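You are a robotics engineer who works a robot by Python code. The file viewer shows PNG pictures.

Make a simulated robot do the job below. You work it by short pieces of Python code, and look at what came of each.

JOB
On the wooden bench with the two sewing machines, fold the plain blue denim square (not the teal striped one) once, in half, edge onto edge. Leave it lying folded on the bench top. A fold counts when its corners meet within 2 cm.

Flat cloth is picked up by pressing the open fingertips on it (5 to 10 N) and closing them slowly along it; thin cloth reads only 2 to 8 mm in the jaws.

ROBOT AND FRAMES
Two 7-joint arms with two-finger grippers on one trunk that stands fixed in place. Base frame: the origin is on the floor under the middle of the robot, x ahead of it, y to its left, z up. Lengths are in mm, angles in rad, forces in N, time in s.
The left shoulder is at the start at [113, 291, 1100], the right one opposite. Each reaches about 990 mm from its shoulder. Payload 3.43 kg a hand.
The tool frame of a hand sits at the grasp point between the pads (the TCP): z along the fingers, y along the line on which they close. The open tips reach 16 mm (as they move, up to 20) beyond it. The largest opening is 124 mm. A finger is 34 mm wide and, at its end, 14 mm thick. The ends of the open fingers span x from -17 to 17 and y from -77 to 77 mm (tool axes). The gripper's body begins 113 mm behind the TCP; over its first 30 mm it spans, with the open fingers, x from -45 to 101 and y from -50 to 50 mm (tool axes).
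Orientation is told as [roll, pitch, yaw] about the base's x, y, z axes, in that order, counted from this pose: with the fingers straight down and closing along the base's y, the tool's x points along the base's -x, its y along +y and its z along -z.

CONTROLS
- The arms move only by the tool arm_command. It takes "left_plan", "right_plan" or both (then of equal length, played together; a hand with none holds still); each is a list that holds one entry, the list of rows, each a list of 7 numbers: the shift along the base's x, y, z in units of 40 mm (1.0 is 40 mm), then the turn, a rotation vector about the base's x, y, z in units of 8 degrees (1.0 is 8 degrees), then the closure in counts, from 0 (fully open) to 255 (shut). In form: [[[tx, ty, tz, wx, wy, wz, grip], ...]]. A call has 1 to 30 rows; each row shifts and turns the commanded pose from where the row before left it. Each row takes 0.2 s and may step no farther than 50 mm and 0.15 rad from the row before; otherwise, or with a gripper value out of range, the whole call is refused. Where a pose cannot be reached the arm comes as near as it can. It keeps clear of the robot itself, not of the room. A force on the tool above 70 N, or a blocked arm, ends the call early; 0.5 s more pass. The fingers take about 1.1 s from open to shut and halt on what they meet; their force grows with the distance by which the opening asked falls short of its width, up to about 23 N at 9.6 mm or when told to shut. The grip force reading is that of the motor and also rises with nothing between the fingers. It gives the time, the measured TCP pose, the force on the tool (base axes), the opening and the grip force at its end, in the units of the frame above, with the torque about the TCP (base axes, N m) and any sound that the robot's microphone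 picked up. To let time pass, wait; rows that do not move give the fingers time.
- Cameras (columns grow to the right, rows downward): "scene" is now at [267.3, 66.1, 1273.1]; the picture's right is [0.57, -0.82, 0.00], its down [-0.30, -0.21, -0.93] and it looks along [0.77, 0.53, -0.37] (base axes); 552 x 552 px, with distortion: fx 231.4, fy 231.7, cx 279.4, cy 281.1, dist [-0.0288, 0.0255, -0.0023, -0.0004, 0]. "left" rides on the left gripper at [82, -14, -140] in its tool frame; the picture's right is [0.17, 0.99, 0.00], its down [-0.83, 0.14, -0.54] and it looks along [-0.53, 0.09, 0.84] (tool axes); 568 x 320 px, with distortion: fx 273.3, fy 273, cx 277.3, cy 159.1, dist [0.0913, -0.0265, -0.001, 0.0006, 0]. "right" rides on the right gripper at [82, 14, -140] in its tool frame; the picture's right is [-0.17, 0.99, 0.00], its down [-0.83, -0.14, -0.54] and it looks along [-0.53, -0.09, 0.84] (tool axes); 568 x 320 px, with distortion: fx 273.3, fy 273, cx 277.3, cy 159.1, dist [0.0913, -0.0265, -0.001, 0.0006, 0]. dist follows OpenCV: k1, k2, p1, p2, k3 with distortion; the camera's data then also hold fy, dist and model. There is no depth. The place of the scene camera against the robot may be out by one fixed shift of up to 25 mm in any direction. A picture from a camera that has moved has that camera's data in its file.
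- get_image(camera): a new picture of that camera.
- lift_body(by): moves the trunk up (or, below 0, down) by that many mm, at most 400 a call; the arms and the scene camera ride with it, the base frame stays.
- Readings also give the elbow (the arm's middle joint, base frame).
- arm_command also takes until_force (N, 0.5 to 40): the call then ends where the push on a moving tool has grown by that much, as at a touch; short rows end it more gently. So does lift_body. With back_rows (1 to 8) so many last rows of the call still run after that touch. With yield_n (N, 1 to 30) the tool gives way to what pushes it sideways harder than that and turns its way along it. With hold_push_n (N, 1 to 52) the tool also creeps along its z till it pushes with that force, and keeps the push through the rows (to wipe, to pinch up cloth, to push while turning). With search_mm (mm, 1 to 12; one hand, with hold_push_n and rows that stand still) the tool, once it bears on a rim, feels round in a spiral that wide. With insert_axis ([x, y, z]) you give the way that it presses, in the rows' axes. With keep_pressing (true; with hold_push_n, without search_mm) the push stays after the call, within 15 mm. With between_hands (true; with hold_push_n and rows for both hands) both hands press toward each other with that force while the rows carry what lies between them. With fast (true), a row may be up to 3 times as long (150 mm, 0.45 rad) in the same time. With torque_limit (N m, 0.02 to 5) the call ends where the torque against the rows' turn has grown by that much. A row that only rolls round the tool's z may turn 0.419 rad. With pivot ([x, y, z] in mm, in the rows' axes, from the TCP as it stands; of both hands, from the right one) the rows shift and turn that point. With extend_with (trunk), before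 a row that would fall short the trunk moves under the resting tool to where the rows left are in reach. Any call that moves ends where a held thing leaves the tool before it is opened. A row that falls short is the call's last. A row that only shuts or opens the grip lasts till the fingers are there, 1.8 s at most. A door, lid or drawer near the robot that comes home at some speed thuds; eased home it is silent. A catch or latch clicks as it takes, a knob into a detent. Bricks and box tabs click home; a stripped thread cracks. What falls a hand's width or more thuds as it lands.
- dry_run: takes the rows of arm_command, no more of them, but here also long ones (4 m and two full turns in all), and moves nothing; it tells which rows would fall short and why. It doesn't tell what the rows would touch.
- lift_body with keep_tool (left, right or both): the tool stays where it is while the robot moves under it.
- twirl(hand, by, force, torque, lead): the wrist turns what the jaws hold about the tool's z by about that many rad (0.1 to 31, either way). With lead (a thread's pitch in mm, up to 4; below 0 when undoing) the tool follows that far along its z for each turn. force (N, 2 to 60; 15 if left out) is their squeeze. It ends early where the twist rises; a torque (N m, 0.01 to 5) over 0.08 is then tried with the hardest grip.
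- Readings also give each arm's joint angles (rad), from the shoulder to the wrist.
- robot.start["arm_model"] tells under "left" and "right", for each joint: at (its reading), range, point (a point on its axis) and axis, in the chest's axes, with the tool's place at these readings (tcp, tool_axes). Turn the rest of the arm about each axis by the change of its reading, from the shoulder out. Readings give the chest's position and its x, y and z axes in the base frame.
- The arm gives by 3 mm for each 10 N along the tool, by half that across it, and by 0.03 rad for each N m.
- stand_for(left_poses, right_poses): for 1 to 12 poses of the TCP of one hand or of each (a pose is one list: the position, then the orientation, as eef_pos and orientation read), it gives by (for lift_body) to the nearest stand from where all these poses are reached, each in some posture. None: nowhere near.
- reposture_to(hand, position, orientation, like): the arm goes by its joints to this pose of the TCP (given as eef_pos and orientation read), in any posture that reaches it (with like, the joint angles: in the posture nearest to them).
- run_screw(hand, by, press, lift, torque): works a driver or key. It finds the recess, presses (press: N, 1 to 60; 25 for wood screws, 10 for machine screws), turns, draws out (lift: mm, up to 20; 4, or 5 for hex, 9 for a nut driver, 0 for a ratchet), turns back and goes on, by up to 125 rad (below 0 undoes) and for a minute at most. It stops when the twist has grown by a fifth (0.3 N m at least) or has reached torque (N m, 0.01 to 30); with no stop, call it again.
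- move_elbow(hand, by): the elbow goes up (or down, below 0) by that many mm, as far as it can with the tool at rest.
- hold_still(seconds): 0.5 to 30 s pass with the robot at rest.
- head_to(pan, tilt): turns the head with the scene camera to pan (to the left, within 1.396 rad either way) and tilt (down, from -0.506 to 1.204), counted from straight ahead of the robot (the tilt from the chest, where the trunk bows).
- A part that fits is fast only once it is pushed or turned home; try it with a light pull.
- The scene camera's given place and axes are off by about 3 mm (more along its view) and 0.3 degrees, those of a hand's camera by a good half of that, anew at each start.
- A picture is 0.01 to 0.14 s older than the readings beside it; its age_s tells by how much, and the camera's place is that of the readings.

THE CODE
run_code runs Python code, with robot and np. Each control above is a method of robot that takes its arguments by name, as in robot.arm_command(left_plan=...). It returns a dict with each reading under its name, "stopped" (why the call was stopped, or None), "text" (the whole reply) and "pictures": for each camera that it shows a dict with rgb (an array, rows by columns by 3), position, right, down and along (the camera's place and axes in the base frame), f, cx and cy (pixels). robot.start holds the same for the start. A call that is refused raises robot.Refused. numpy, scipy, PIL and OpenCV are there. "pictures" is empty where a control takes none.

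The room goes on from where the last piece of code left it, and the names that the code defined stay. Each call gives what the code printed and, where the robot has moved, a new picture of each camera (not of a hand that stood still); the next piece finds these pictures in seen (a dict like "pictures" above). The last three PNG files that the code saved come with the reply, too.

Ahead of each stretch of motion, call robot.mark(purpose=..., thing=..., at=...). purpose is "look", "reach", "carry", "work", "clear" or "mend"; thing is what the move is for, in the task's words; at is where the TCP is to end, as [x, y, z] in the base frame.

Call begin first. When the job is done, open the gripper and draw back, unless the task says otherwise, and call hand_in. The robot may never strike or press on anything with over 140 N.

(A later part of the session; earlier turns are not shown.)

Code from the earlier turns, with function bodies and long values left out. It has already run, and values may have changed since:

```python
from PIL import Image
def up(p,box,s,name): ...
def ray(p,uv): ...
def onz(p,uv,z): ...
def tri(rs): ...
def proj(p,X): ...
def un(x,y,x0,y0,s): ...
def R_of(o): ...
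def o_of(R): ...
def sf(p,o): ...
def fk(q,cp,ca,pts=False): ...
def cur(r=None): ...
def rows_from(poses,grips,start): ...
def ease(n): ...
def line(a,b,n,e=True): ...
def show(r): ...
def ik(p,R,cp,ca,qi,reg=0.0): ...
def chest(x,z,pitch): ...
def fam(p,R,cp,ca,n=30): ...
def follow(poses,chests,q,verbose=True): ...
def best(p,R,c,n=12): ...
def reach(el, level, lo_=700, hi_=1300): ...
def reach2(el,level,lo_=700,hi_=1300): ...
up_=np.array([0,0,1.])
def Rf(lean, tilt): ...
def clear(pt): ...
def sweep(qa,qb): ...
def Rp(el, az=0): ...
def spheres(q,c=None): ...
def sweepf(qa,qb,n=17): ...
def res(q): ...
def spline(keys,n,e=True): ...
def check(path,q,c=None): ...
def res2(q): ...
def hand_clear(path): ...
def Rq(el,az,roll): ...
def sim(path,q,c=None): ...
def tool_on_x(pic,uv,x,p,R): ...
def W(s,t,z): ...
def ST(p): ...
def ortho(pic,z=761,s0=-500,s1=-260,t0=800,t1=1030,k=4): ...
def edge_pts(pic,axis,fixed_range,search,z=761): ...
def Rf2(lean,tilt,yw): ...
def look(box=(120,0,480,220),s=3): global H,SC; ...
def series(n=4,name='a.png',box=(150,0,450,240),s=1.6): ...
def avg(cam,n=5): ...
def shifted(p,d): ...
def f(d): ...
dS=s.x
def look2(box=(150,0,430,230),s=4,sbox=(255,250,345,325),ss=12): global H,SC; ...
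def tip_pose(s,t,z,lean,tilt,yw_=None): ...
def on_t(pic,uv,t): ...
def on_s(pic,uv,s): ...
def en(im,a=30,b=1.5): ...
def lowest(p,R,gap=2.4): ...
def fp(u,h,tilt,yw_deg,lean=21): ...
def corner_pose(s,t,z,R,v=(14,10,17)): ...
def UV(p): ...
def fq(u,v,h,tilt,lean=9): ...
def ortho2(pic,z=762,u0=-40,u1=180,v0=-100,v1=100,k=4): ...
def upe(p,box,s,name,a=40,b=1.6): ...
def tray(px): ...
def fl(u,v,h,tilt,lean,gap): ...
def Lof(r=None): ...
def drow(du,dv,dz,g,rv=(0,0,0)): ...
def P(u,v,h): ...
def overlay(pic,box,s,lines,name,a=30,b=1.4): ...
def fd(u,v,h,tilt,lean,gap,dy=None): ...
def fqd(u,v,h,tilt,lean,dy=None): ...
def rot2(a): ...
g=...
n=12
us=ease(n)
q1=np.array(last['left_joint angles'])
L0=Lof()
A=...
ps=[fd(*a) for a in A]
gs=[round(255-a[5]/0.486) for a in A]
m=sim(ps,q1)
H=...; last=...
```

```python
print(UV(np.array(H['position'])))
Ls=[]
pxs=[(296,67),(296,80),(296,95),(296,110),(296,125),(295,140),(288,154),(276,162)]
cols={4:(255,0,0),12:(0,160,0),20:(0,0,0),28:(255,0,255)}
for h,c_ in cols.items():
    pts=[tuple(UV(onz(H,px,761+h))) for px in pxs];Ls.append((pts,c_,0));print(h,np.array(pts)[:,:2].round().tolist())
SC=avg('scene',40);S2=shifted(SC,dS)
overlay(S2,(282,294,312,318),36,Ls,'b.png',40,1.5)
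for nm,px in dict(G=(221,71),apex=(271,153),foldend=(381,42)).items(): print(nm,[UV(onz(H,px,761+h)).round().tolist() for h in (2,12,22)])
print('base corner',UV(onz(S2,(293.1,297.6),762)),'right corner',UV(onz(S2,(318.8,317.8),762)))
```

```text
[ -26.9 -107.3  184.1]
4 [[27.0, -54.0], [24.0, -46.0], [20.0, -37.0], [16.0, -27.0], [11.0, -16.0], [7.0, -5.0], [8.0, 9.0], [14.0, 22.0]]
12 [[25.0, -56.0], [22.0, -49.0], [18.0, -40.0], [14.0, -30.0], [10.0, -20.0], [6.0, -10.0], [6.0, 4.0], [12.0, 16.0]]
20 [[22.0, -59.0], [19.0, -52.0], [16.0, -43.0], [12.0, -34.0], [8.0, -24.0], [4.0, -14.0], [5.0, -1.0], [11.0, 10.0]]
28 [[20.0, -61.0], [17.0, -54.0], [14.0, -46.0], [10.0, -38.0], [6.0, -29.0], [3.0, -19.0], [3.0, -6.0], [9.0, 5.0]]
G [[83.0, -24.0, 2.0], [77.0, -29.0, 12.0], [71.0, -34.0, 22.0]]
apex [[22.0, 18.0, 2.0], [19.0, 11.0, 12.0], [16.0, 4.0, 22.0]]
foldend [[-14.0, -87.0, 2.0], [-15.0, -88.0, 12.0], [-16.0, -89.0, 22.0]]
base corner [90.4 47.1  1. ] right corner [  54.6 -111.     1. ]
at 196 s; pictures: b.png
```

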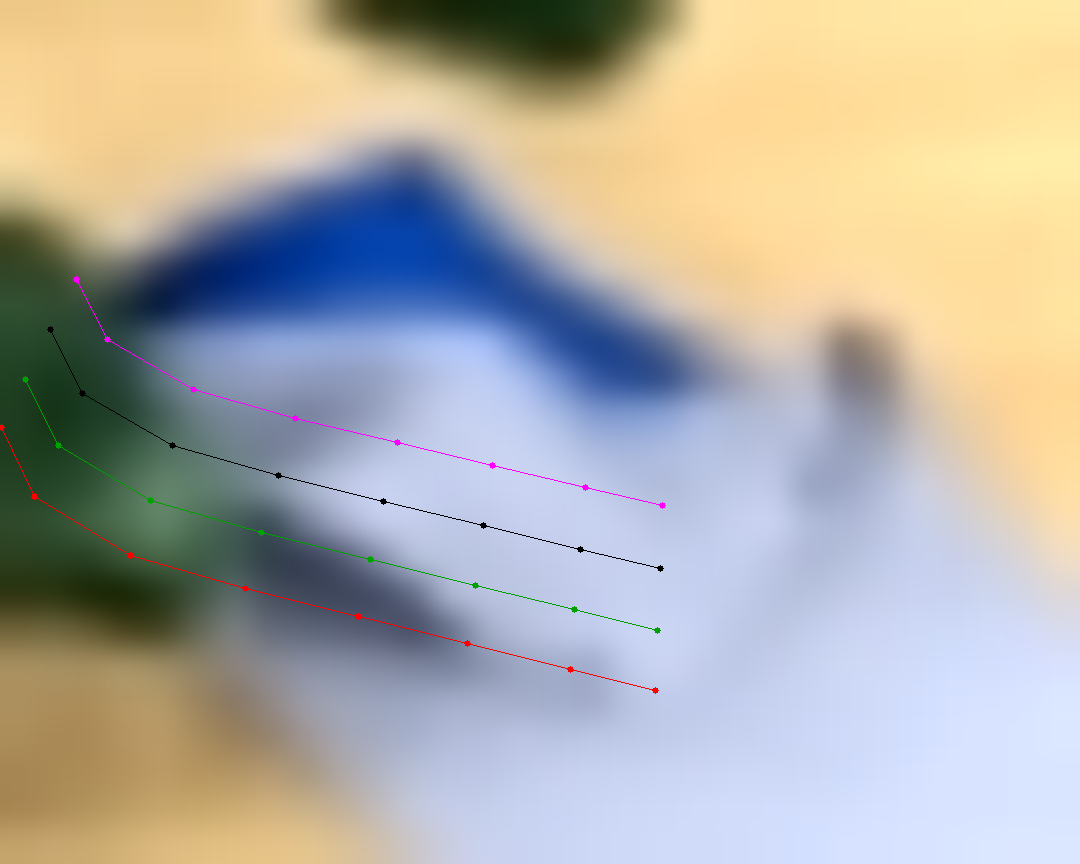

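```python
q1=np.array(last['left_joint angles']);c1=(last['chest position'],last['chest axes'])
dS_=25;n2=np.array([np.cos(np.radians(dS_)),np.sin(np.radians(dS_))]);Ept=np.array([7.3,-16.])
A=[(-14,19,24.5,45,14),(-12.5,13,23,42,19),(-10,8.5,22,40,23),(-6,7,22,40,25),(-1.5,7,22,40,25),(3,7,22.5,40,25),(7,7.3,24,38,25),(10,7.8,25.5,34,25)]
ps=[fd(*(Ept+s*n2),h,t,0,g_,y) for s,h,t,g_,y in A]
qq=check(ps,q1);print(sim(ps,q1))
ps2=[fd(*(Ept+13*n2),9,27,0,5.8,25)];qq=check(ps2,qq)
for yw,t,l in [(65,14,-14),(75,10,-18),(75,6,-22),(80,8,-20),(85,4,-22)]:
    pth4=line(ps2[-1],fqd(35,0,45,(27+t)/2,l/2,(25+yw)/2),4);pth4+=line(pth4[-1],fqd(62,39,16,t,l,yw),4);qd,m,e,mg=sim(pth4,qq);print('end',yw,t,l,qd.round(2),m.round(),round(e,3),round(mg,2))
```

```text
[875. 424. 806.] [ 1.88  0.16  0.09  1.23  0.24 -1.93  1.14] 0.0 [505. 356. 808.] [ 66. 190.  44.]
[876. 425. 799.] [ 1.88  0.18  0.04  1.21  0.27 -1.92  1.22] 0.0 [505. 360. 809.] [ 73. 190.  42.]
[878. 426. 794.] [ 1.89  0.19 -0.    1.18  0.3  -1.92  1.28] 0.0 [506. 363. 812.] [ 77. 191.  41.]
[882. 427. 792.] [ 1.9   0.19 -0.02  1.16  0.31 -1.9   1.31] 0.0 [507. 364. 815.] [ 79. 193.  42.]
[886. 428. 792.] [ 1.91  0.19 -0.02  1.13  0.31 -1.89  1.31] 0.0 [508. 363. 819.] [ 80. 194.  43.]
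[890. 428. 792.] [ 1.91  0.19 -0.02  1.12  0.3  -1.87  1.31] 0.0 [509. 362. 821.] [ 80. 195.  44.]
[893. 429. 792.] [ 1.9   0.18 -0.01  1.14  0.31 -1.85  1.31] 0.0 [508. 361. 816.] [ 80. 194.  43.]
[893. 429. 792.] [ 1.88  0.18 -0.01  1.17  0.31 -1.84  1.3 ] 0.0 [505. 360. 810.] [ 80. 193.  42.]
(array([ 1.88142407,  0.18140868, -0.00669283,  1.16985514,  0.31215192,
       -1.83964887,  1.30257548]), array([ 65.76015212, 189.62519223,  41.39960171]), np.float64(1.459527780899931e-06), np.float64(0.08044126396299411))
[883. 427. 787.] [ 1.83  0.18 -0.01  1.26  0.32 -1.85  1.3 ] 0.0 [497. 362. 791.] [ 77. 190.  40.]
end 65 14 -14 [ 2.2   0.18  0.06  0.51  0.43 -1.6   1.78] [ 61. 192.  40.] 0.0 0.14
end 75 10 -18 [ 2.21  0.18  0.11  0.5   0.48 -1.59  1.89] [ 52. 192.  40.] 0.0 0.14
end 75 6 -22 [ 2.22  0.19  0.22  0.49  0.48 -1.58  1.85] [ 31. 192.  41.] 0.0 0.13
end 80 8 -20 [ 2.2   0.17  0.13  0.52  0.53 -1.59  1.93] [ 47. 192.  40.] 0.0 0.13
end 85 4 -22 [ 2.22  0.17  0.18  0.5   0.55 -1.58  1.99] [ 38. 192.  40.] 0.0 0.13
at 196 s; pictures: none, as the robot has not moved
```

```python
A=[(-14,19,24,45,14),(-12.5,13,22,42,19),(-10,8.5,20.5,40,23),(-6.5,6.5,20,40,25),(-2.5,6.3,20,40,25),(1.5,6.3,20,40,25),(5,6.5,21,40,25),(8,7,22.5,40,25),(9.5,7.3,23.5,40,25)]
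ps=[fd(*(Ept+s*n2),h,t,0,g_,y) for s,h,t,g_,y in A];gs=[round(255-a[3]/0.486) for a in A]
m=sim(ps,q1);print(m)
if m[1].min()>20 and m[2]<0.01 and m[3]>0.02:
    robot.mark(purpose='mend',thing='turned-in corner of the blue denim square',at=[float(x) for x in ps[-1][0]])
    last=robot.arm_command(left_plan=rows_from(ps,gs,cur()))
    show(last);print(Lof())
    H=avg('left',12);SC=avg('scene',16);S2=shifted(SC,dS)
    upe(H,(210,50,360,215),6,'a.png',30,1.7)
    upe(SC,(275,290,335,330),18,'b.png',30,1.4)
    Image.fromarray(ortho2(H,u0=-50,u1=150,v0=-140,v1=80)).save('c.png')
```

```text
(array([ 1.9169522 ,  0.18117059, -0.01074914,  1.10509104,  0.30501078,
       -1.84462783,  1.30517741]), array([ 65.72340496, 189.91867191,  42.98279997]), np.float64(1.5504288575487107e-06), np.float64(0.0772389899395376))
stopped None
time_s 198.5
left_eef_pos [895.4, 428.6, 791.8]
left_orientation [-0.416, -0.002, 1.717]
left_ft_force [-0.2, 0.3, 0.7]
left_torque [0.0, -0.03, 0.0]
left_finger_gap 39.8
left_grip_force 0.1
left_joint angles [1.909, 0.182, -0.01, 1.122, 0.307, -1.848, 1.297]
left_elbow [511.6, 361.2, 818.0]
[ 15.2 -12.8   6.3]
at 199 s; pictures: scene, left, a.png, b.png, c.png
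```

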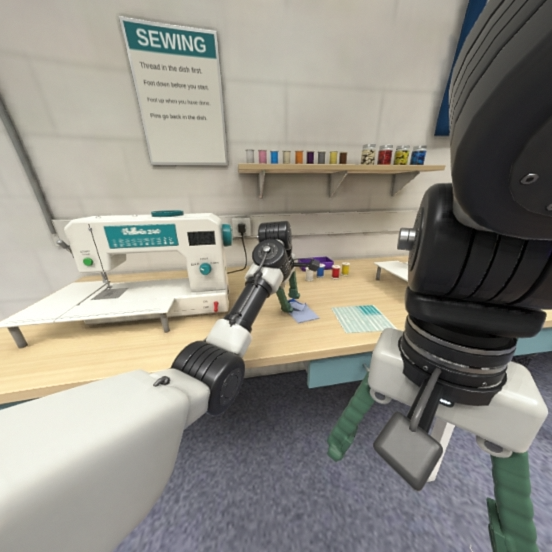

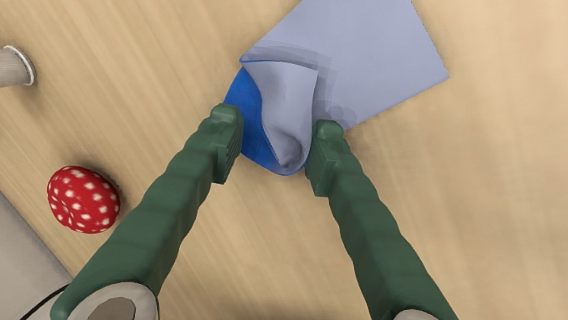

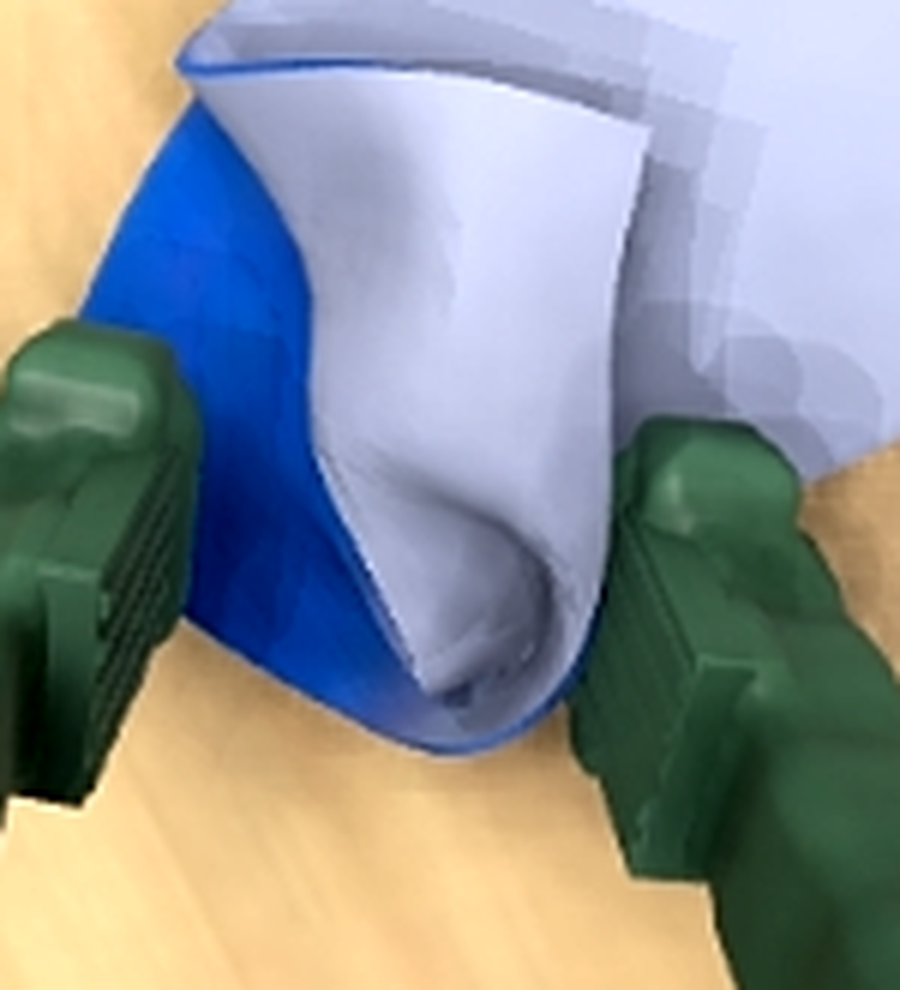

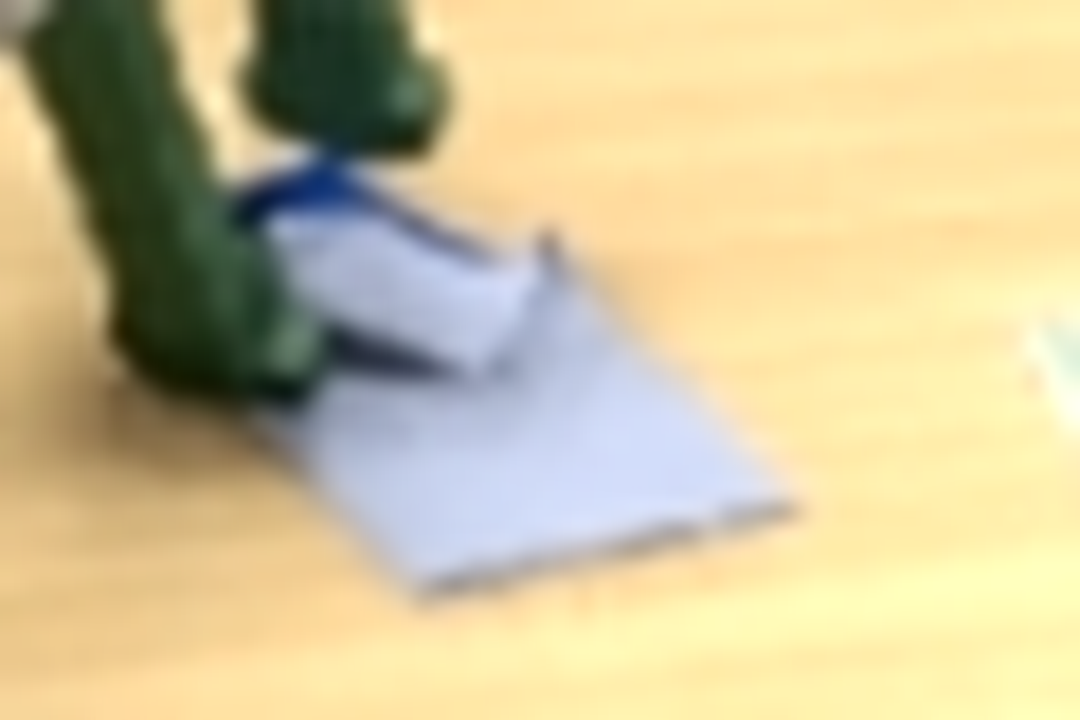

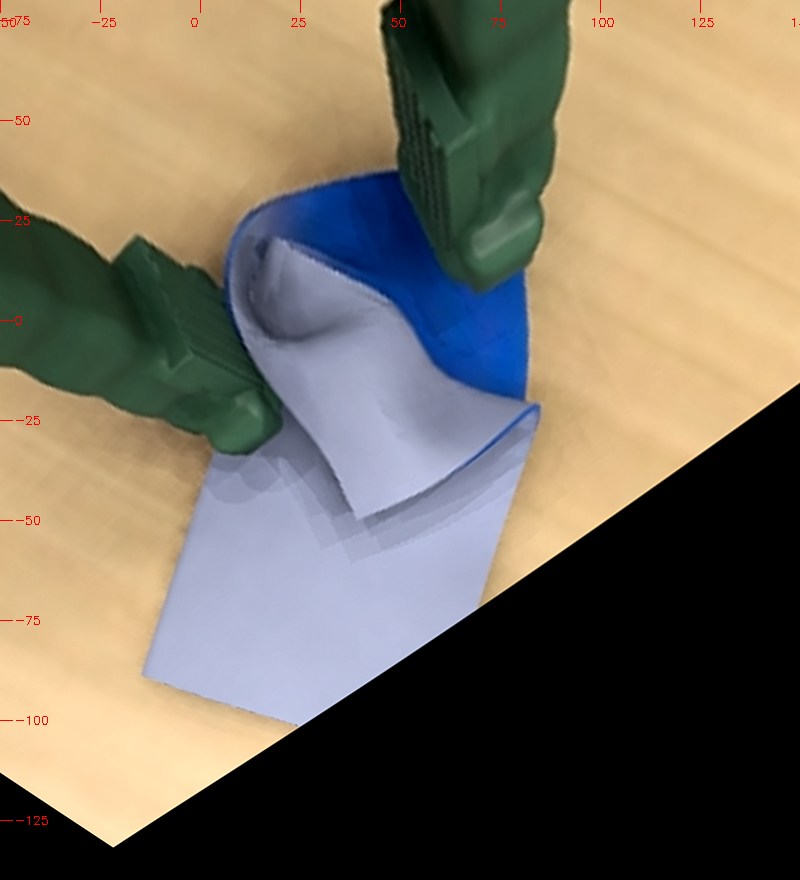

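```python
q1=np.array(last['left_joint angles']);c1=(last['chest position'],last['chest axes'])
A=[(18.5,-16.5,7.5,23.5,40,26),(23,-20.5,10,23.5,39,28),(27,-23.5,13.5,23,36,31),(30,-25,17,22.5,31,34),(32,-25,20,22,25,36),(33,-24.5,21.5,21.5,18,38),(33.5,-24,22,21,11.5,39),(33.7,-23.8,22,21,5.8,40)]
ps=[fd(u,v,h,t,0,g_,y) for u,v,h,t,g_,y in A];gs=[round(255-a[4]/0.486) for a in A]
m=sim(ps,q1);print(m)
if m[1].min()>20 and m[2]<0.01 and m[3]>0.02:
    robot.mark(purpose='mend',thing='turned-in corner of the blue denim square',at=[float(x) for x in ps[-1][0]])
    last=robot.arm_command(left_plan=rows_from(ps,gs,cur()))
    show(last);print(Lof())
    H=avg('left',12);SC=avg('scene',16);S2=shifted(SC,dS)
    upe(H,(205,50,355,215),6,'a.png',30,1.7)
    upe(SC,(275,290,335,330),18,'b.png',30,1.4)
    Image.fromarray(ortho2(H,u0=-50,u1=150,v0=-140,v1=80)).save('c.png')
```

```text
(array([ 1.97963769,  0.19008793, -0.19796541,  1.02463442,  0.41880617,
       -1.88970618,  1.5499037 ]), array([ 86.53821396, 199.62428473,  46.42852287]), np.float64(1.0717319240743992e-06), np.float64(0.11742381943934288))
stopped None
time_s 200.4
left_eef_pos [895.9, 410.4, 802.6]
left_orientation [-0.359, -0.003, 1.99]
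left_ft_force [-0.1, -0.4, -0.3]
left_torque [-0.01, 0.04, -0.02]
left_finger_gap 5.7
left_grip_force 0.0
left_joint angles [1.991, 0.19, -0.202, 1.009, 0.422, -1.894, 1.546]
left_elbow [518.9, 357.1, 847.8]
[ 33.5 -23.2  23.7]
at 200 s; pictures: scene, left, a.png, b.png, c.png
```

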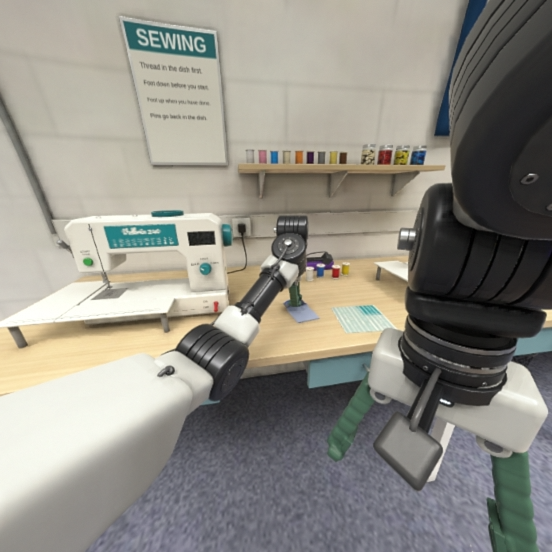

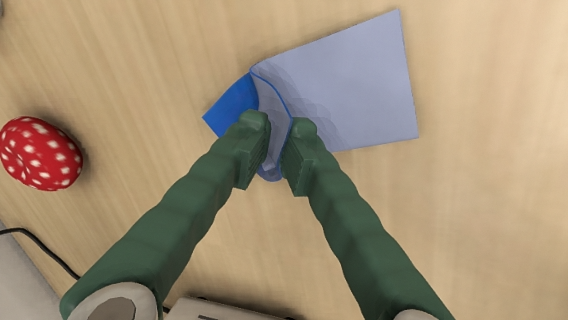

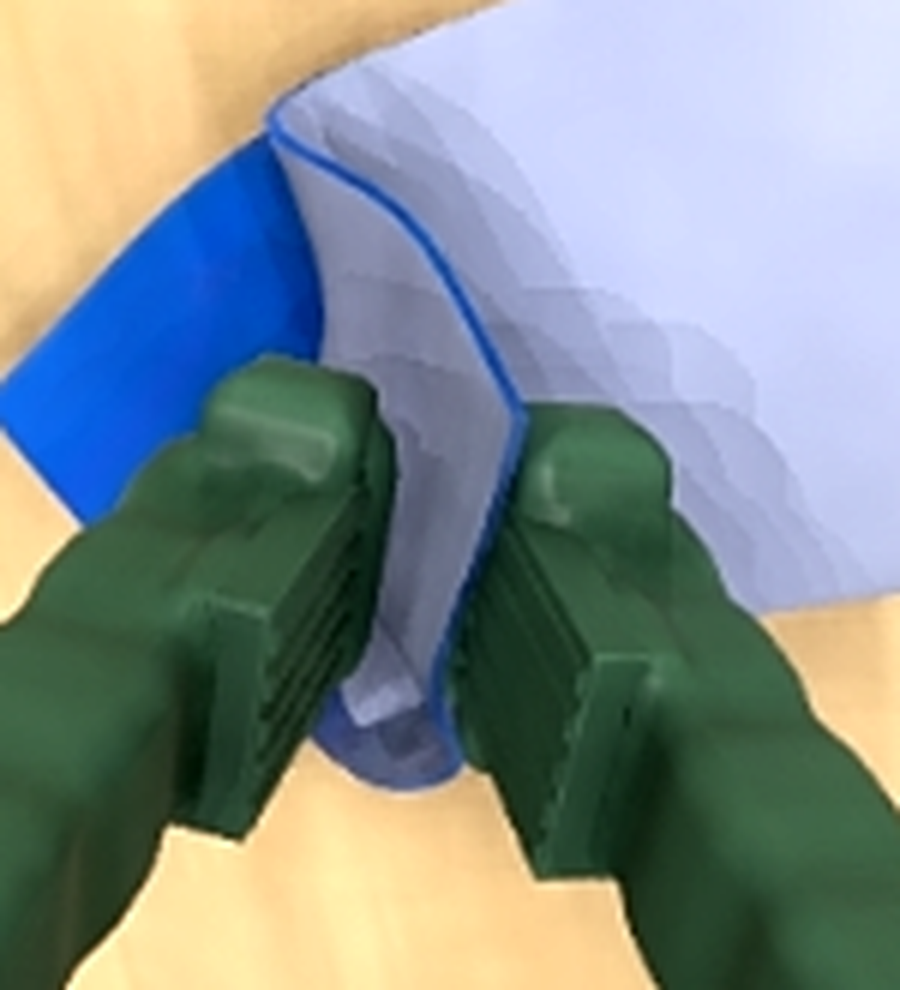

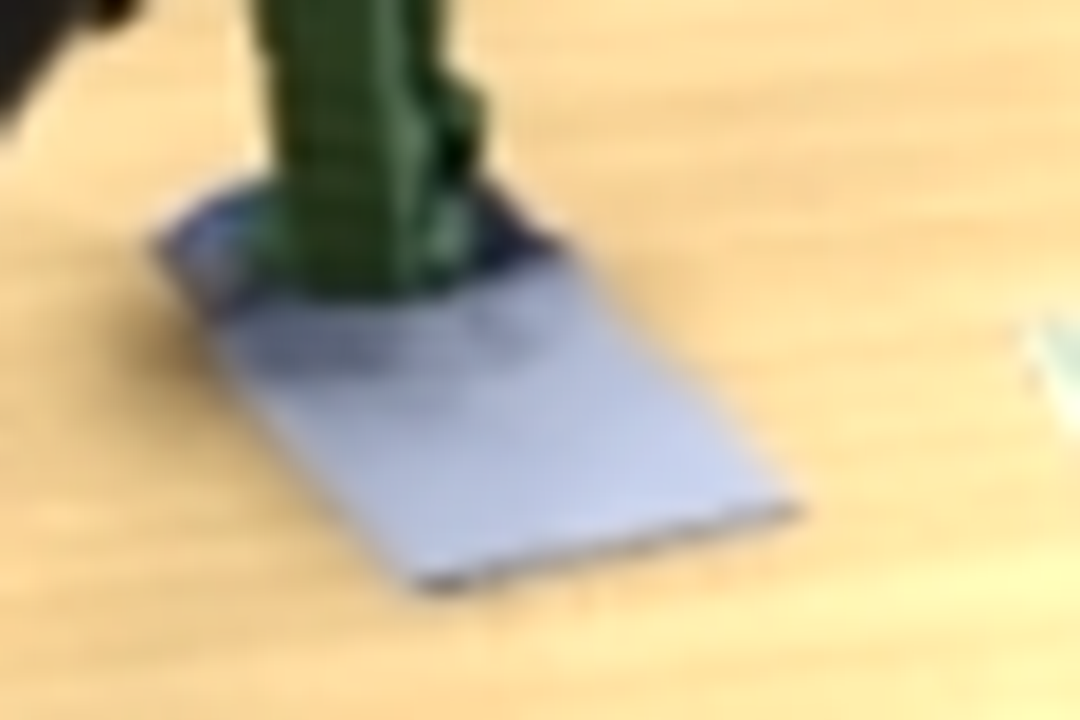

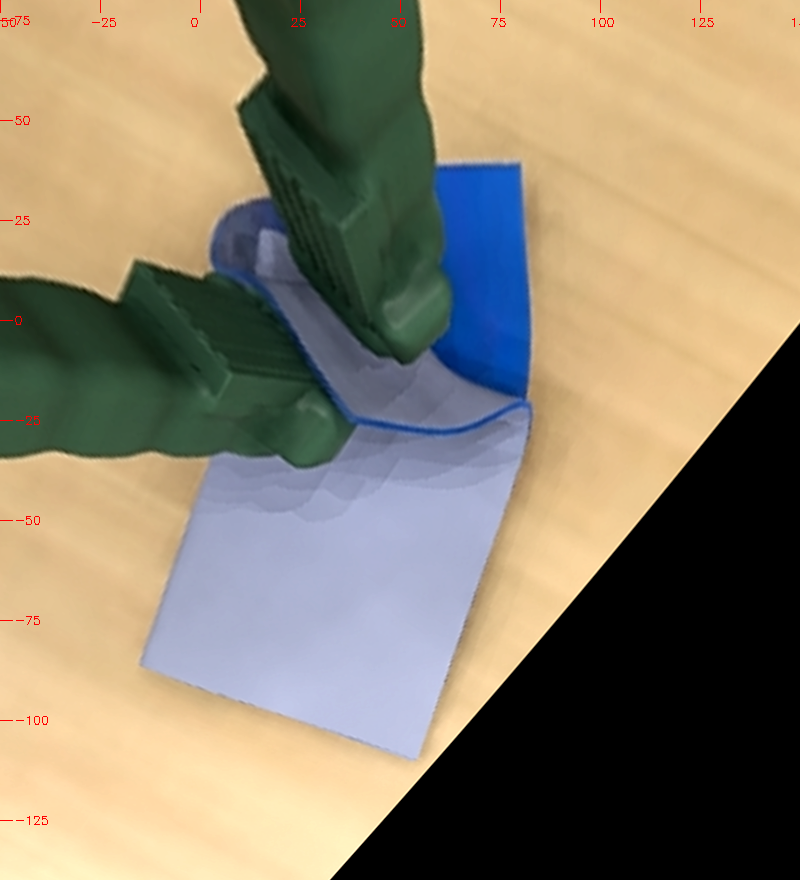

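```python
q1=np.array(last['left_joint angles']);c1=(last['chest position'],last['chest axes'])
p0=cur();print(UV(p0[0]+p0[1][:,2]*14))
arcC=[(33.3,-23.5,29,21,0,40.5),(35,-22,32,20.5,-0.5,42),(38.5,-18.5,36.5,19.5,-1.5,45),(43.5,-12.5,40,18.5,-3,49),(49,-5,41,17.5,-5,53),(54.5,3.5,38,16.5,-7,57),(59,11.5,32,16,-8.5,60.5),(62,18,25,15.5,-9.5,63),(64,22.5,19,15,-10,64.5),(64.5,25,15.5,15,-10,65)]
ps=[fqd(*a) for a in arcC]
check(ps,q1);m=sim(ps,q1);print(m)
if m[1].min()>20 and m[2]<0.005 and m[3]>0.02:
    robot.mark(purpose='mend',thing='turned-in corner of the blue denim square',at=[float(x) for x in ps[-1][0]])
    last=robot.arm_command(left_plan=rows_from(ps,[250]*len(ps),p0))
    show(last);print(Lof())
    H=avg('left',12);SC=avg('scene',16);S2=shifted(SC,dS)
    upe(H,(200,30,480,230),4,'a.png',30,1.6)
    upe(SC,(275,290,335,330),18,'b.png',30,1.4)
    Image.fromarray(ortho2(H,u0=-50,u1=150,v0=-140,v1=80)).save('c.png')
```

```text
[ 34.5 -22.4  28.5]
[894. 410. 803.] [ 1.98  0.19 -0.21  1.03  0.43 -1.9   1.55] 0.0 [518. 359. 845.] [113. 201.  56.]
[897. 411. 806.] [ 2.    0.19 -0.21  1.    0.43 -1.89  1.57] 0.0 [520. 357. 852.] [113. 202.  60.]
[901. 413. 811.] [ 2.04  0.18 -0.2   0.93  0.44 -1.88  1.6 ] 0.0 [524. 355. 866.] [112. 205.  70.]
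[908. 418. 814.] [ 2.08  0.17 -0.19  0.85  0.45 -1.85  1.64] 0.0 [528. 352. 882.] [111. 210.  82.]
[915. 424. 815.] [ 2.12  0.17 -0.15  0.76  0.46 -1.81  1.67] 0.0 [531. 350. 897.] [109. 215.  95.]
[923. 430. 812.] [ 2.16  0.16 -0.11  0.67  0.46 -1.76  1.71] 0.0 [533. 348. 911.] [101. 220. 107.]
[929. 437. 806.] [ 2.18  0.15 -0.08  0.6   0.46 -1.7   1.75] 0.0 [534. 348. 920.] [ 96. 223. 108.]
[934. 442. 799.] [ 2.2   0.15 -0.05  0.54  0.45 -1.66  1.79] 0.0 [534. 348. 927.] [ 93. 224. 101.]
[937. 446. 793.] [ 2.22  0.15 -0.03  0.49  0.44 -1.62  1.82] 0.0 [535. 349. 934.] [ 91. 226.  95.]
[938. 449. 790.] [ 2.22  0.15 -0.03  0.47  0.43 -1.6   1.83] 0.0 [535. 350. 936.] [ 90. 226.  91.]
(array([ 2.22338885,  0.15499294, -0.02758603,  0.47017974,  0.43195421,
       -1.60236473,  1.8271852 ]), array([ 90.03160503, 201.06364718,  55.99999134]), np.float64(3.999024904285285e-06), np.float64(0.10915240633482992))
stopped stopped in row 3 (left hand): the force on the tool passed its limit at 84 N (the readings are from after the stop); the commanded pose is now the measured one
time_s 201.4
left_eef_pos [895.7, 409.7, 805.2]
left_orientation [-0.367, 0.004, 2.008]
left_ft_force [-0.2, 0.6, 0.7]
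left_torque [0.06, -0.01, 0.0]
left_finger_gap 3.1
left_grip_force 0.2
left_joint angles [1.991, 0.192, -0.209, 1.018, 0.433, -1.895, 1.56]
left_elbow [518.4, 358.2, 847.0]
[ 34.6 -23.1  26.8]
at 201 s; hardest force stop 84 N; pictures: scene, a.png, b.png, c.png
```

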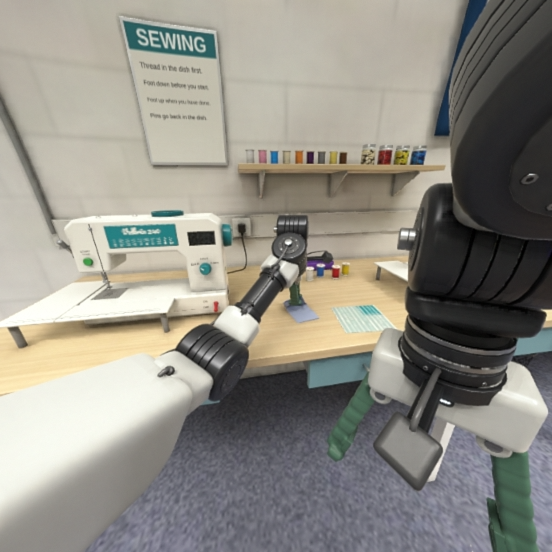

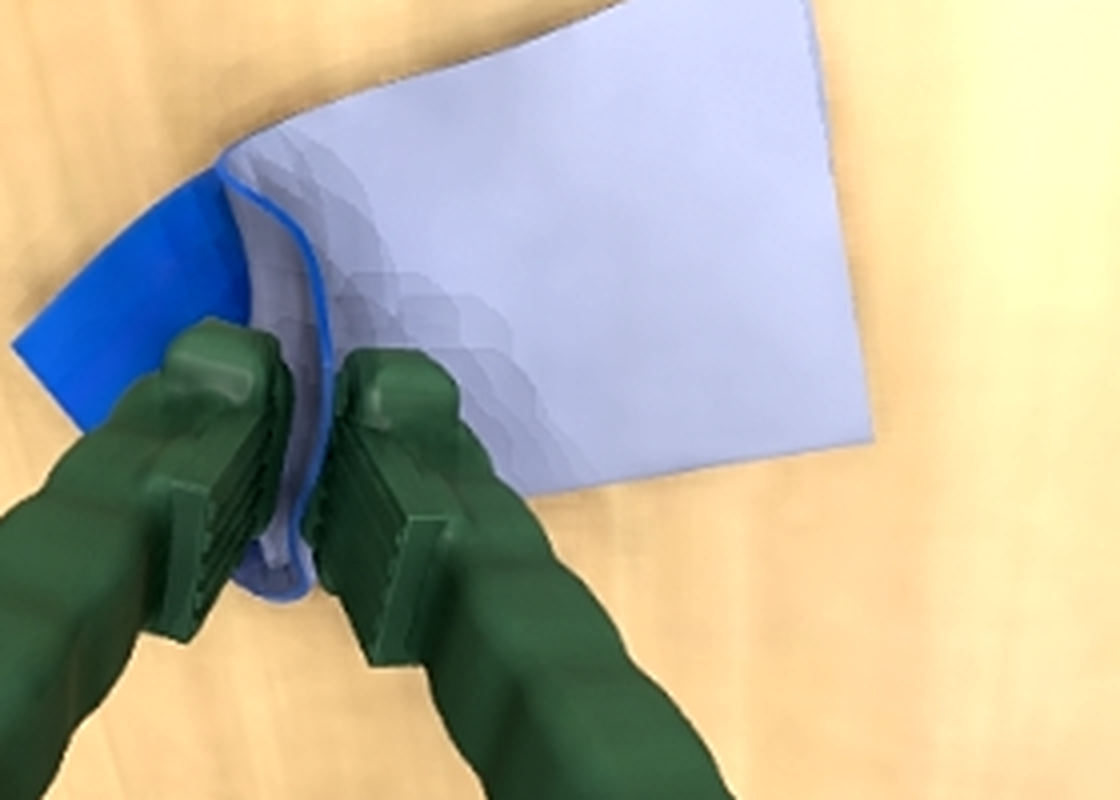

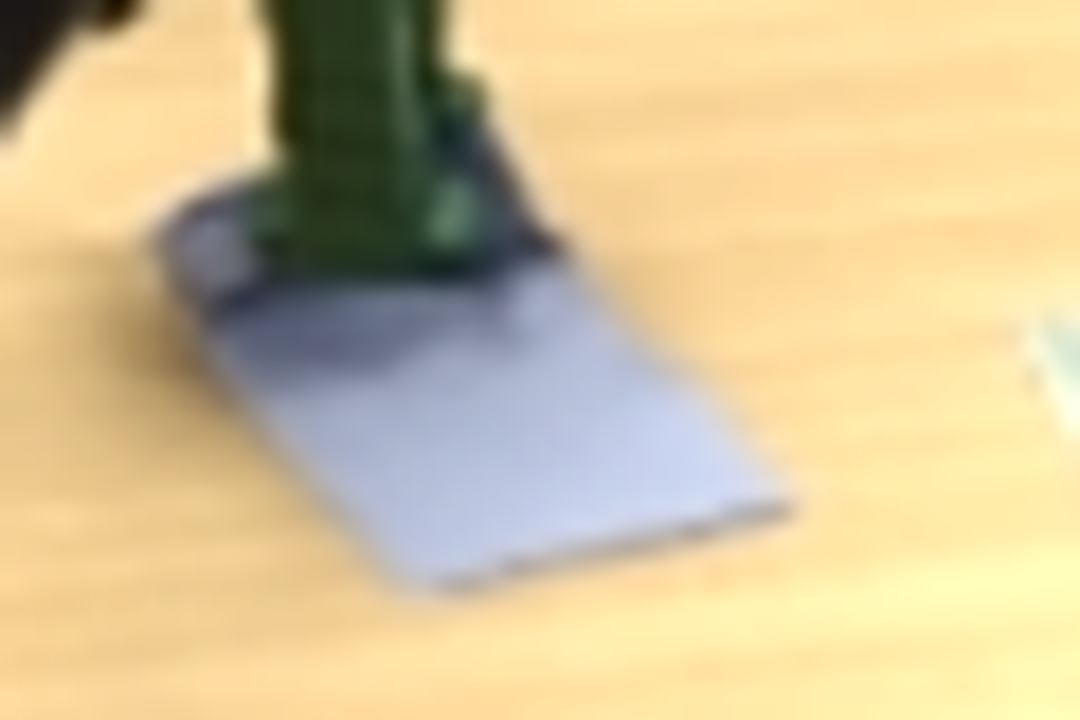

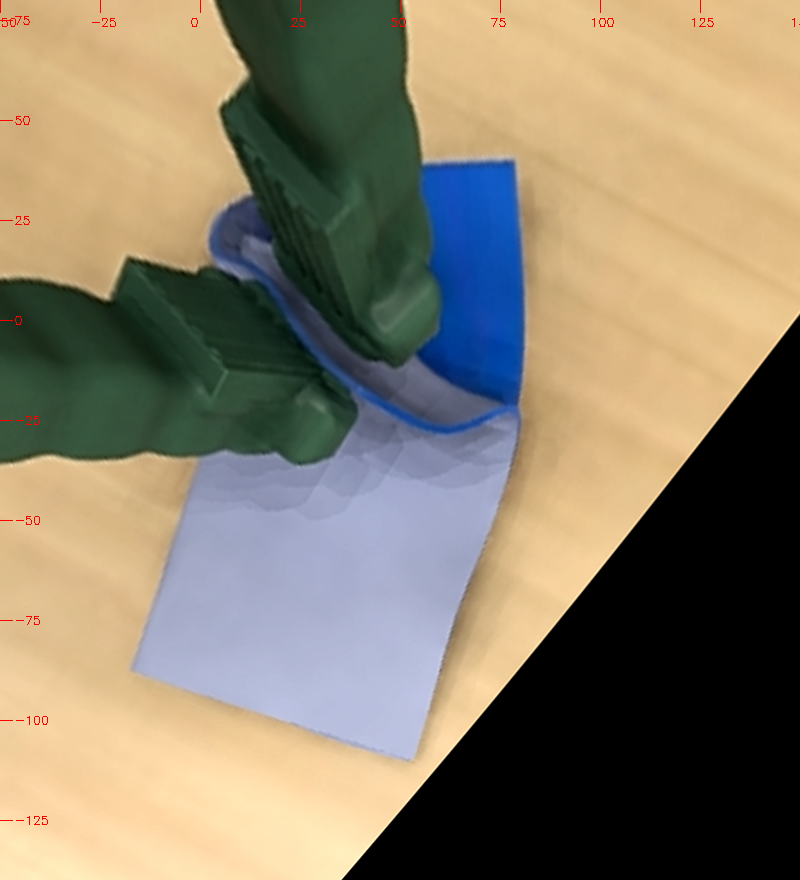

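```python
print(last['text'])
q1=np.array(last['left_joint angles']);c1=(last['chest position'],last['chest axes'])
p,R,Lsp=spheres(q1,c1)
for x,r_ in Lsp: print(x.round(),r_,(np.array(clear(x))-r_).round())
up(SC,(190,190,400,400),5,'b.png')
```

```text
time_s: 201.4
left_eef_pos: [895.7, 409.7, 805.2]
left_orientation: [-0.367, 0.004, 2.008]
left_ft_force: [-0.2, 0.6, 0.7]
left_torque: [0.06, -0.01, 0.0]
left_finger_gap: 3.1
left_grip_force: 0.2
left_joint angles: [1.991, 0.192, -0.209, 1.018, 0.433, -1.895, 1.56]
left_elbow: [518.4, 358.2, 847.0]
right_eef_pos: [511.7, 47.5, 848.8]
right_orientation: [-0.001, 0.0, 0.0]
right_ft_force: [0.6, 0.3, 0.2]
right_torque: [0.05, 0.0, 0.01]
right_finger_gap: 123.9
right_grip_force: 0.0
right_joint angles: [2.958, -0.056, -1.59, 1.658, -1.454, 0.595, -2.969]
right_elbow: [470.1, -237.1, 1169.0]
left joints allow a turn about the tool's z of: [6.109, -2.443]
trunk travel left (down, up): [-115.0, 476.0]
chest position: [139.3, 0.3, 967.6]
chest axes: [[0.7082, 0.0, -0.7061], [0.0, 1.0, 0.0], [0.7061, 0.0, 0.7082]]
head pan, tilt: [0.606, 0.375]
stops so far: 2, the hardest at 105 N
stopped in row 3 (left hand): the force on the tool passed its limit at 84 N (the readings are from after the stop); the commanded pose is now the measured one
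[839. 383. 782.] 22 [153. 310.  -2.]
[953. 437. 831.] 22 [178. 353.  47.]
[853. 391. 927.] 60 [113. 292. 105.]
[897. 320. 942.] 35 [220. 398. 145.]
[834. 382. 983.] 45 [129. 321. 176.]
[ 816.  374. 1035.] 55 [123. 330. 218.]
[760. 347. 984.] 55 [147. 294. 167.]
[639. 352. 916.] 55 [187. 223.  99.]
[519. 358. 848.] 65 [255. 201.  58.]
at 201 s; pictures: b.png
```

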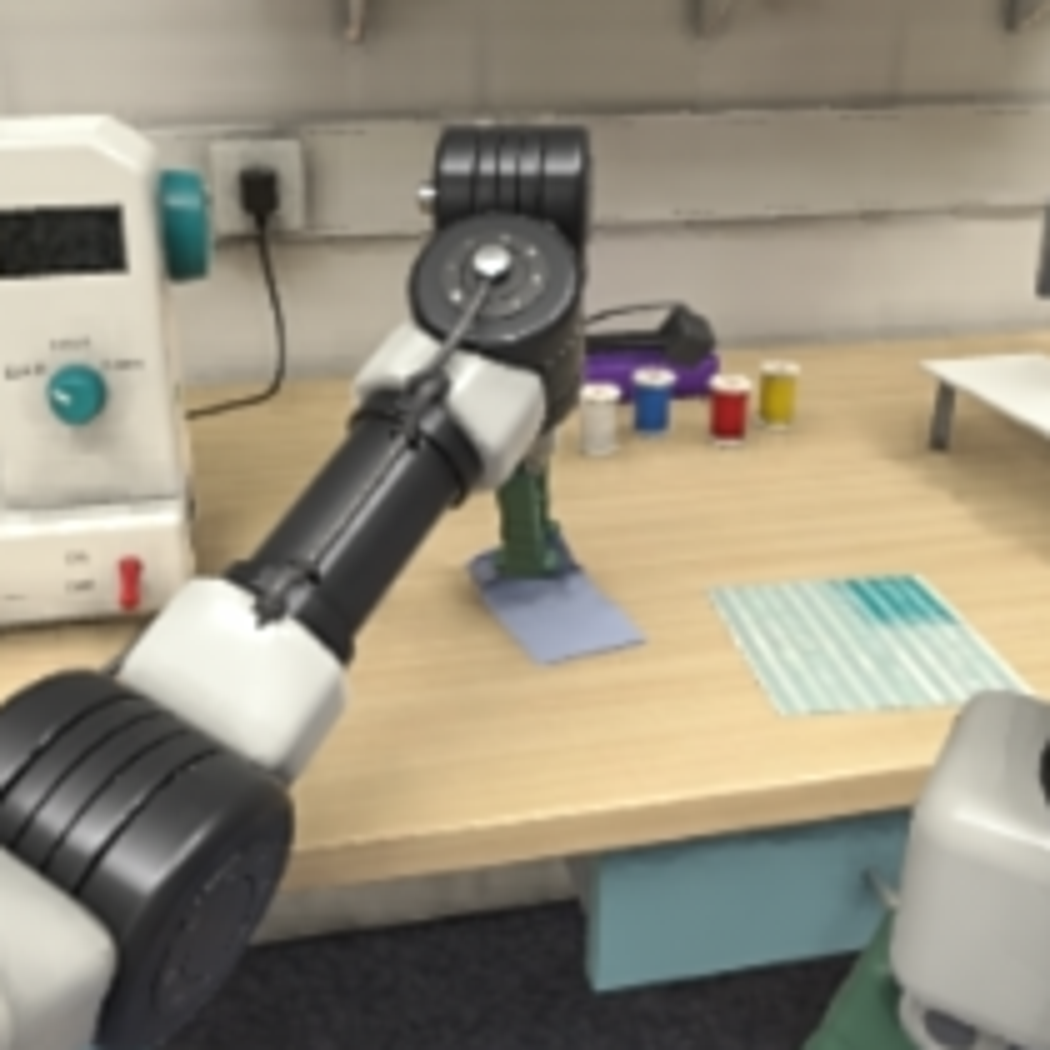

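```python
p0=cur()
arcC=[(35.3,-22,32.5,20.5,-0.5,42),(38.5,-18.5,35.5,19.5,-1.5,45),(43.5,-12.5,38,18.5,-3,49),(49,-5,38,17.5,-5,53),(54.5,3.5,35,16.5,-7,57),(59,11.5,30,16,-8.5,60.5),(62,18,24,15.5,-9.5,63),(64,22.5,18.5,15,-10,64.5),(64.5,25,15.5,15,-10,65)]
ps=[fqd(*a) for a in arcC]
m=sim(ps,q1);print(m)
if m[1].min()>20 and m[2]<0.005 and m[3]>0.02:
    robot.mark(purpose='mend',thing='turned-in corner of the blue denim square',at=[float(x) for x in ps[-1][0]])
    last=robot.arm_command(left_plan=rows_from(ps,[241]*len(ps),p0))
    show(last);print(Lof())
    H=avg('left',12);SC=avg('scene',16);S2=shifted(SC,dS)
    upe(H,(200,30,480,230),4,'a.png',30,1.6)
    upe(SC,(275,290,335,330),18,'b.png',30,1.4)
    Image.fromarray(ortho2(H,u0=-50,u1=150,v0=-140,v1=80)).save('c.png')
```

```text
(array([ 2.22325812,  0.15492898, -0.02791747,  0.47077079,  0.43285811,
       -1.60279618,  1.826513  ]), array([ 90.02969594, 202.20674446,  60.75930224]), np.float64(3.946019506206441e-06), np.float64(0.11258772530663119))
stopped None
time_s 203.7
left_eef_pos [938.1, 449.4, 789.8]
left_orientation [-0.268, 0.169, 2.373]
left_ft_force [-0.4, -0.8, 0.4]
left_torque [-0.01, 0.01, 0.0]
left_finger_gap 7.0
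left_grip_force 0.0
left_joint angles [2.225, 0.154, -0.026, 0.468, 0.452, -1.6, 1.803]
left_elbow [536.6, 349.4, 936.3]
[63.7 23.4 10.8]
at 204 s; pictures: scene, left, a.png, b.png, c.png
```

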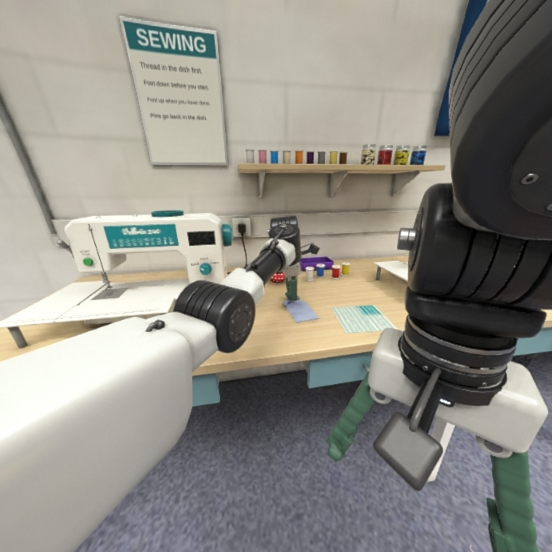

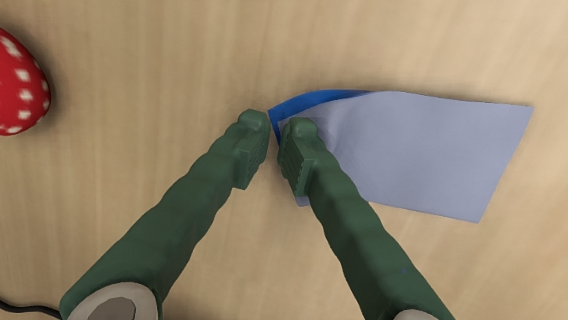

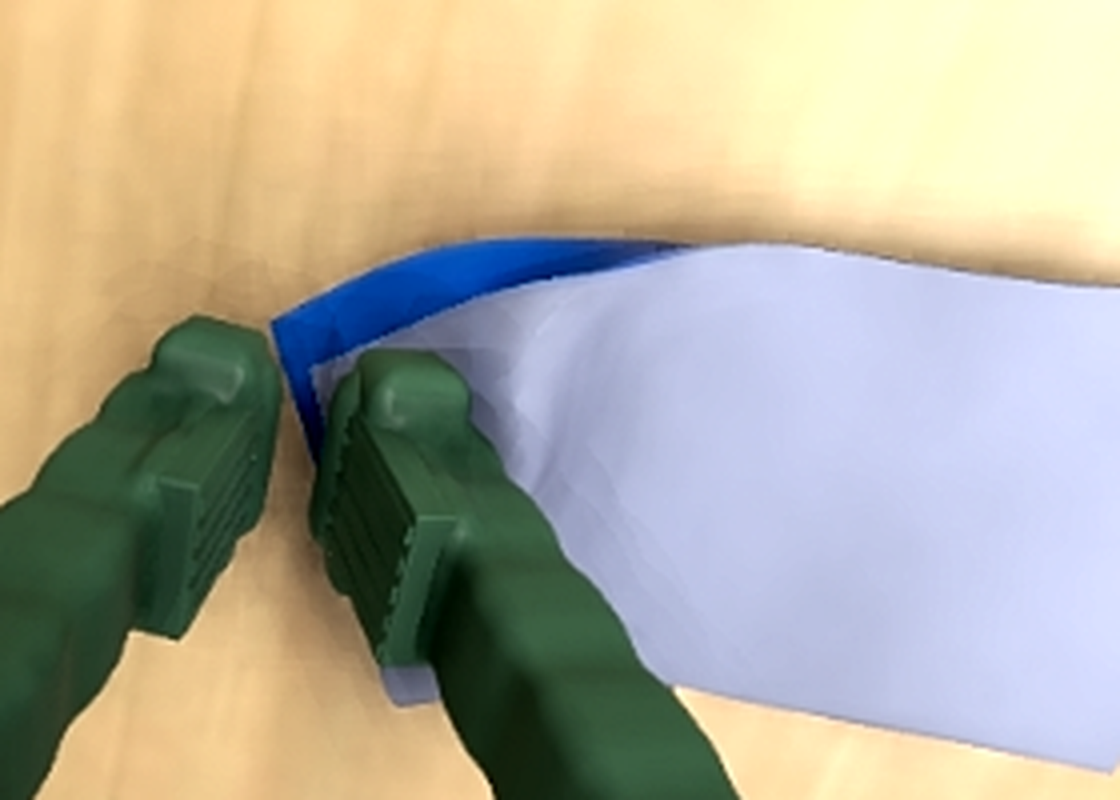

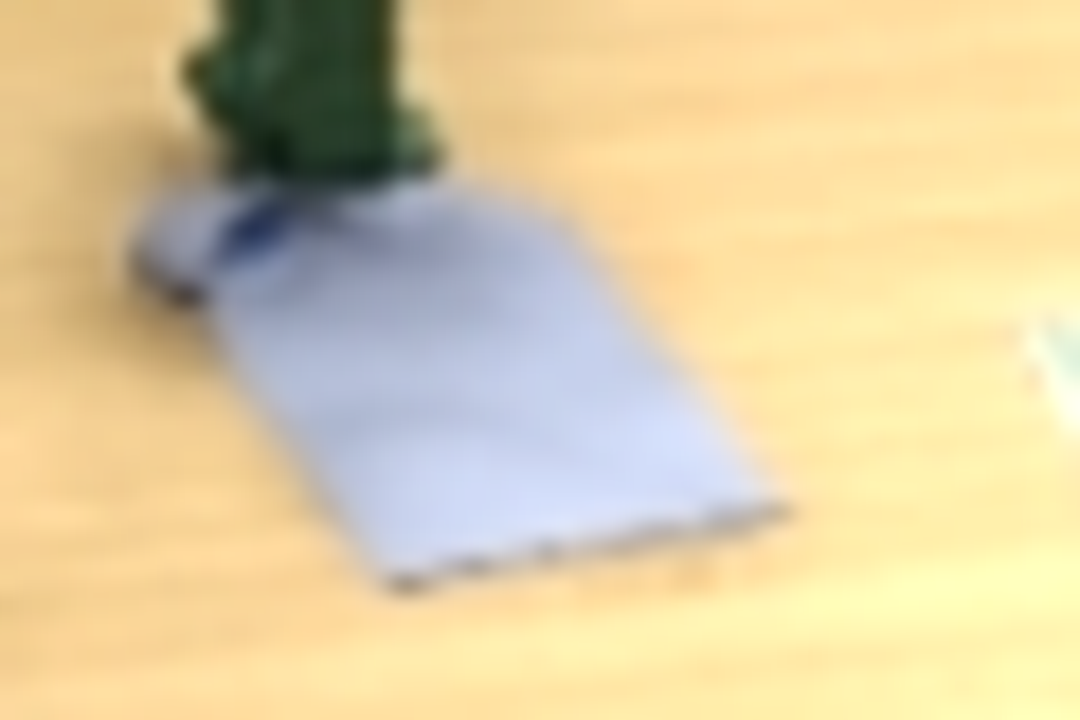

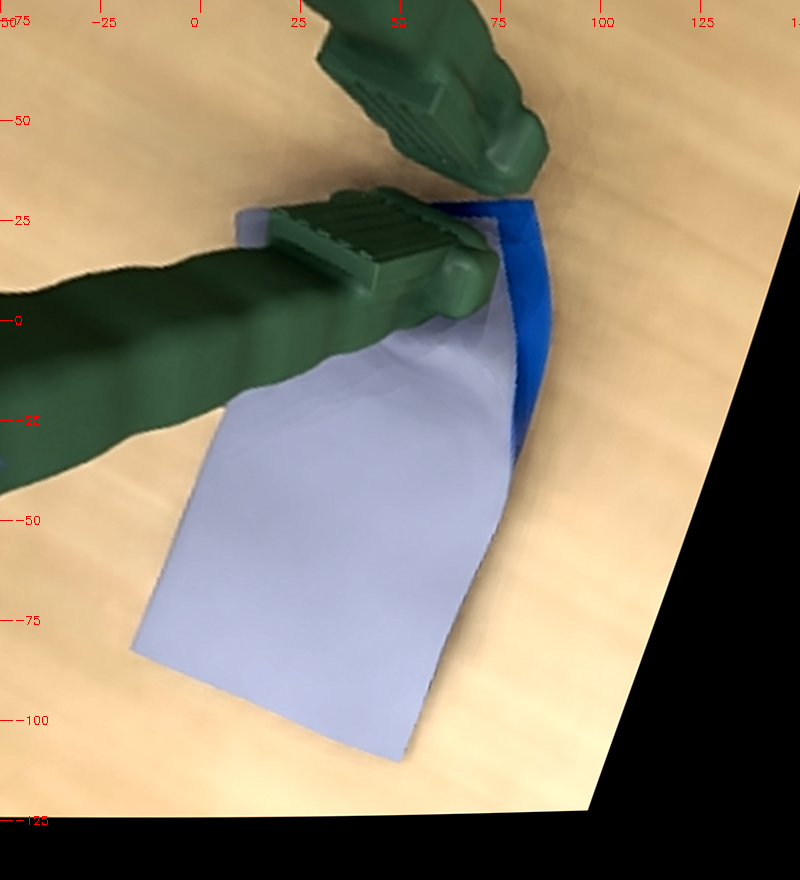

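```python
q1=np.array(last['left_joint angles']);c1=(last['chest position'],last['chest axes'])
p0=cur();s0=UV(p0[0]+p0[1][:,2]*14);print(s0)
A=[(s0[0],s0[1],21,15,-10.5,65,10),(63,23,31,14,-11.5,66,18),(58,18,40,11.5,-12.5,68,28),(49,10,45,8,-13,71,38),(39,2,45,4.5,-13,73.5,46),(32,-4,42,1.5,-12.5,75,50),(29,-6,40,0.5,-12,75,50)]
ps=[fqd(*a[:6]) for a in A];gs=[round(255-a[6]/0.486) for a in A]
check(ps,q1);m=sim(ps,q1);print(m)
if m[1].min()>20 and m[2]<0.005 and m[3]>0.02:
    robot.mark(purpose='mend',thing='pleat in the fold of the blue denim square',at=[float(x) for x in ps[-1][0]])
    last=robot.arm_command(left_plan=rows_from(ps,gs,p0))
    show(last);print(Lof())
    H=avg('left',16);SC=avg('scene',24);S2=shifted(SC,dS)
    upe(H,(170,10,420,190),5,'a.png',40,1.7)
    upe(SC,(275,290,335,330),18,'b.png',30,1.4)
    Image.fromarray(ortho2(H,u0=-50,u1=150,v0=-140,v1=80)).save('c.png')
```

```text
[64.1 25.8 15.5]
[938. 449. 795.] [ 2.23  0.16 -0.02  0.47  0.45 -1.61  1.8 ] 0.0 [535. 350. 938.] [ 87. 227.  97.]
[936. 447. 805.] [ 2.25  0.16 -0.01  0.47  0.46 -1.63  1.81] 0.0 [535. 351. 944.] [ 84. 229. 107.]
[930. 444. 814.] [ 2.27  0.16 -0.    0.46  0.48 -1.66  1.83] 0.0 [535. 352. 952.] [ 78. 231. 117.]
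[920. 440. 820.] [ 2.28  0.16  0.    0.46  0.52 -1.72  1.85] 0.0 [534. 353. 955.] [ 72. 231. 123.]
[908. 435. 820.] [ 2.27  0.17 -0.    0.48  0.56 -1.78  1.86] 0.0 [534. 355. 954.] [ 66. 229. 124.]
[900. 432. 817.] [ 2.28  0.17  0.01  0.46  0.57 -1.81  1.88] 0.0 [534. 356. 957.] [ 62. 229. 122.]
[897. 431. 815.] [ 2.28  0.17  0.01  0.44  0.56 -1.82  1.89] 0.0 [534. 357. 959.] [ 61. 229. 120.]
(array([ 2.28398696,  0.17113104,  0.01154962,  0.44440082,  0.56179169,
       -1.81788438,  1.8875215 ]), array([ 61.4762056 , 226.95117511, 129.70581767]), np.float64(2.3666872379020447e-06), np.float64(0.18924561796719663))
stopped None
time_s 205.5
left_eef_pos [897.4, 430.7, 814.7]
left_orientation [-0.008, 0.209, 2.6]
left_ft_force [-0.8, -0.8, 0.1]
left_torque [0.02, -0.06, -0.01]
left_finger_gap 49.6
left_grip_force 0.1
left_joint angles [2.293, 0.169, 0.012, 0.431, 0.569, -1.813, 1.885]
left_elbow [536.4, 354.0, 958.6]
[ 23.9 -30.5  35.9]
at 205 s; pictures: scene, left, a.png, b.png, c.png
```

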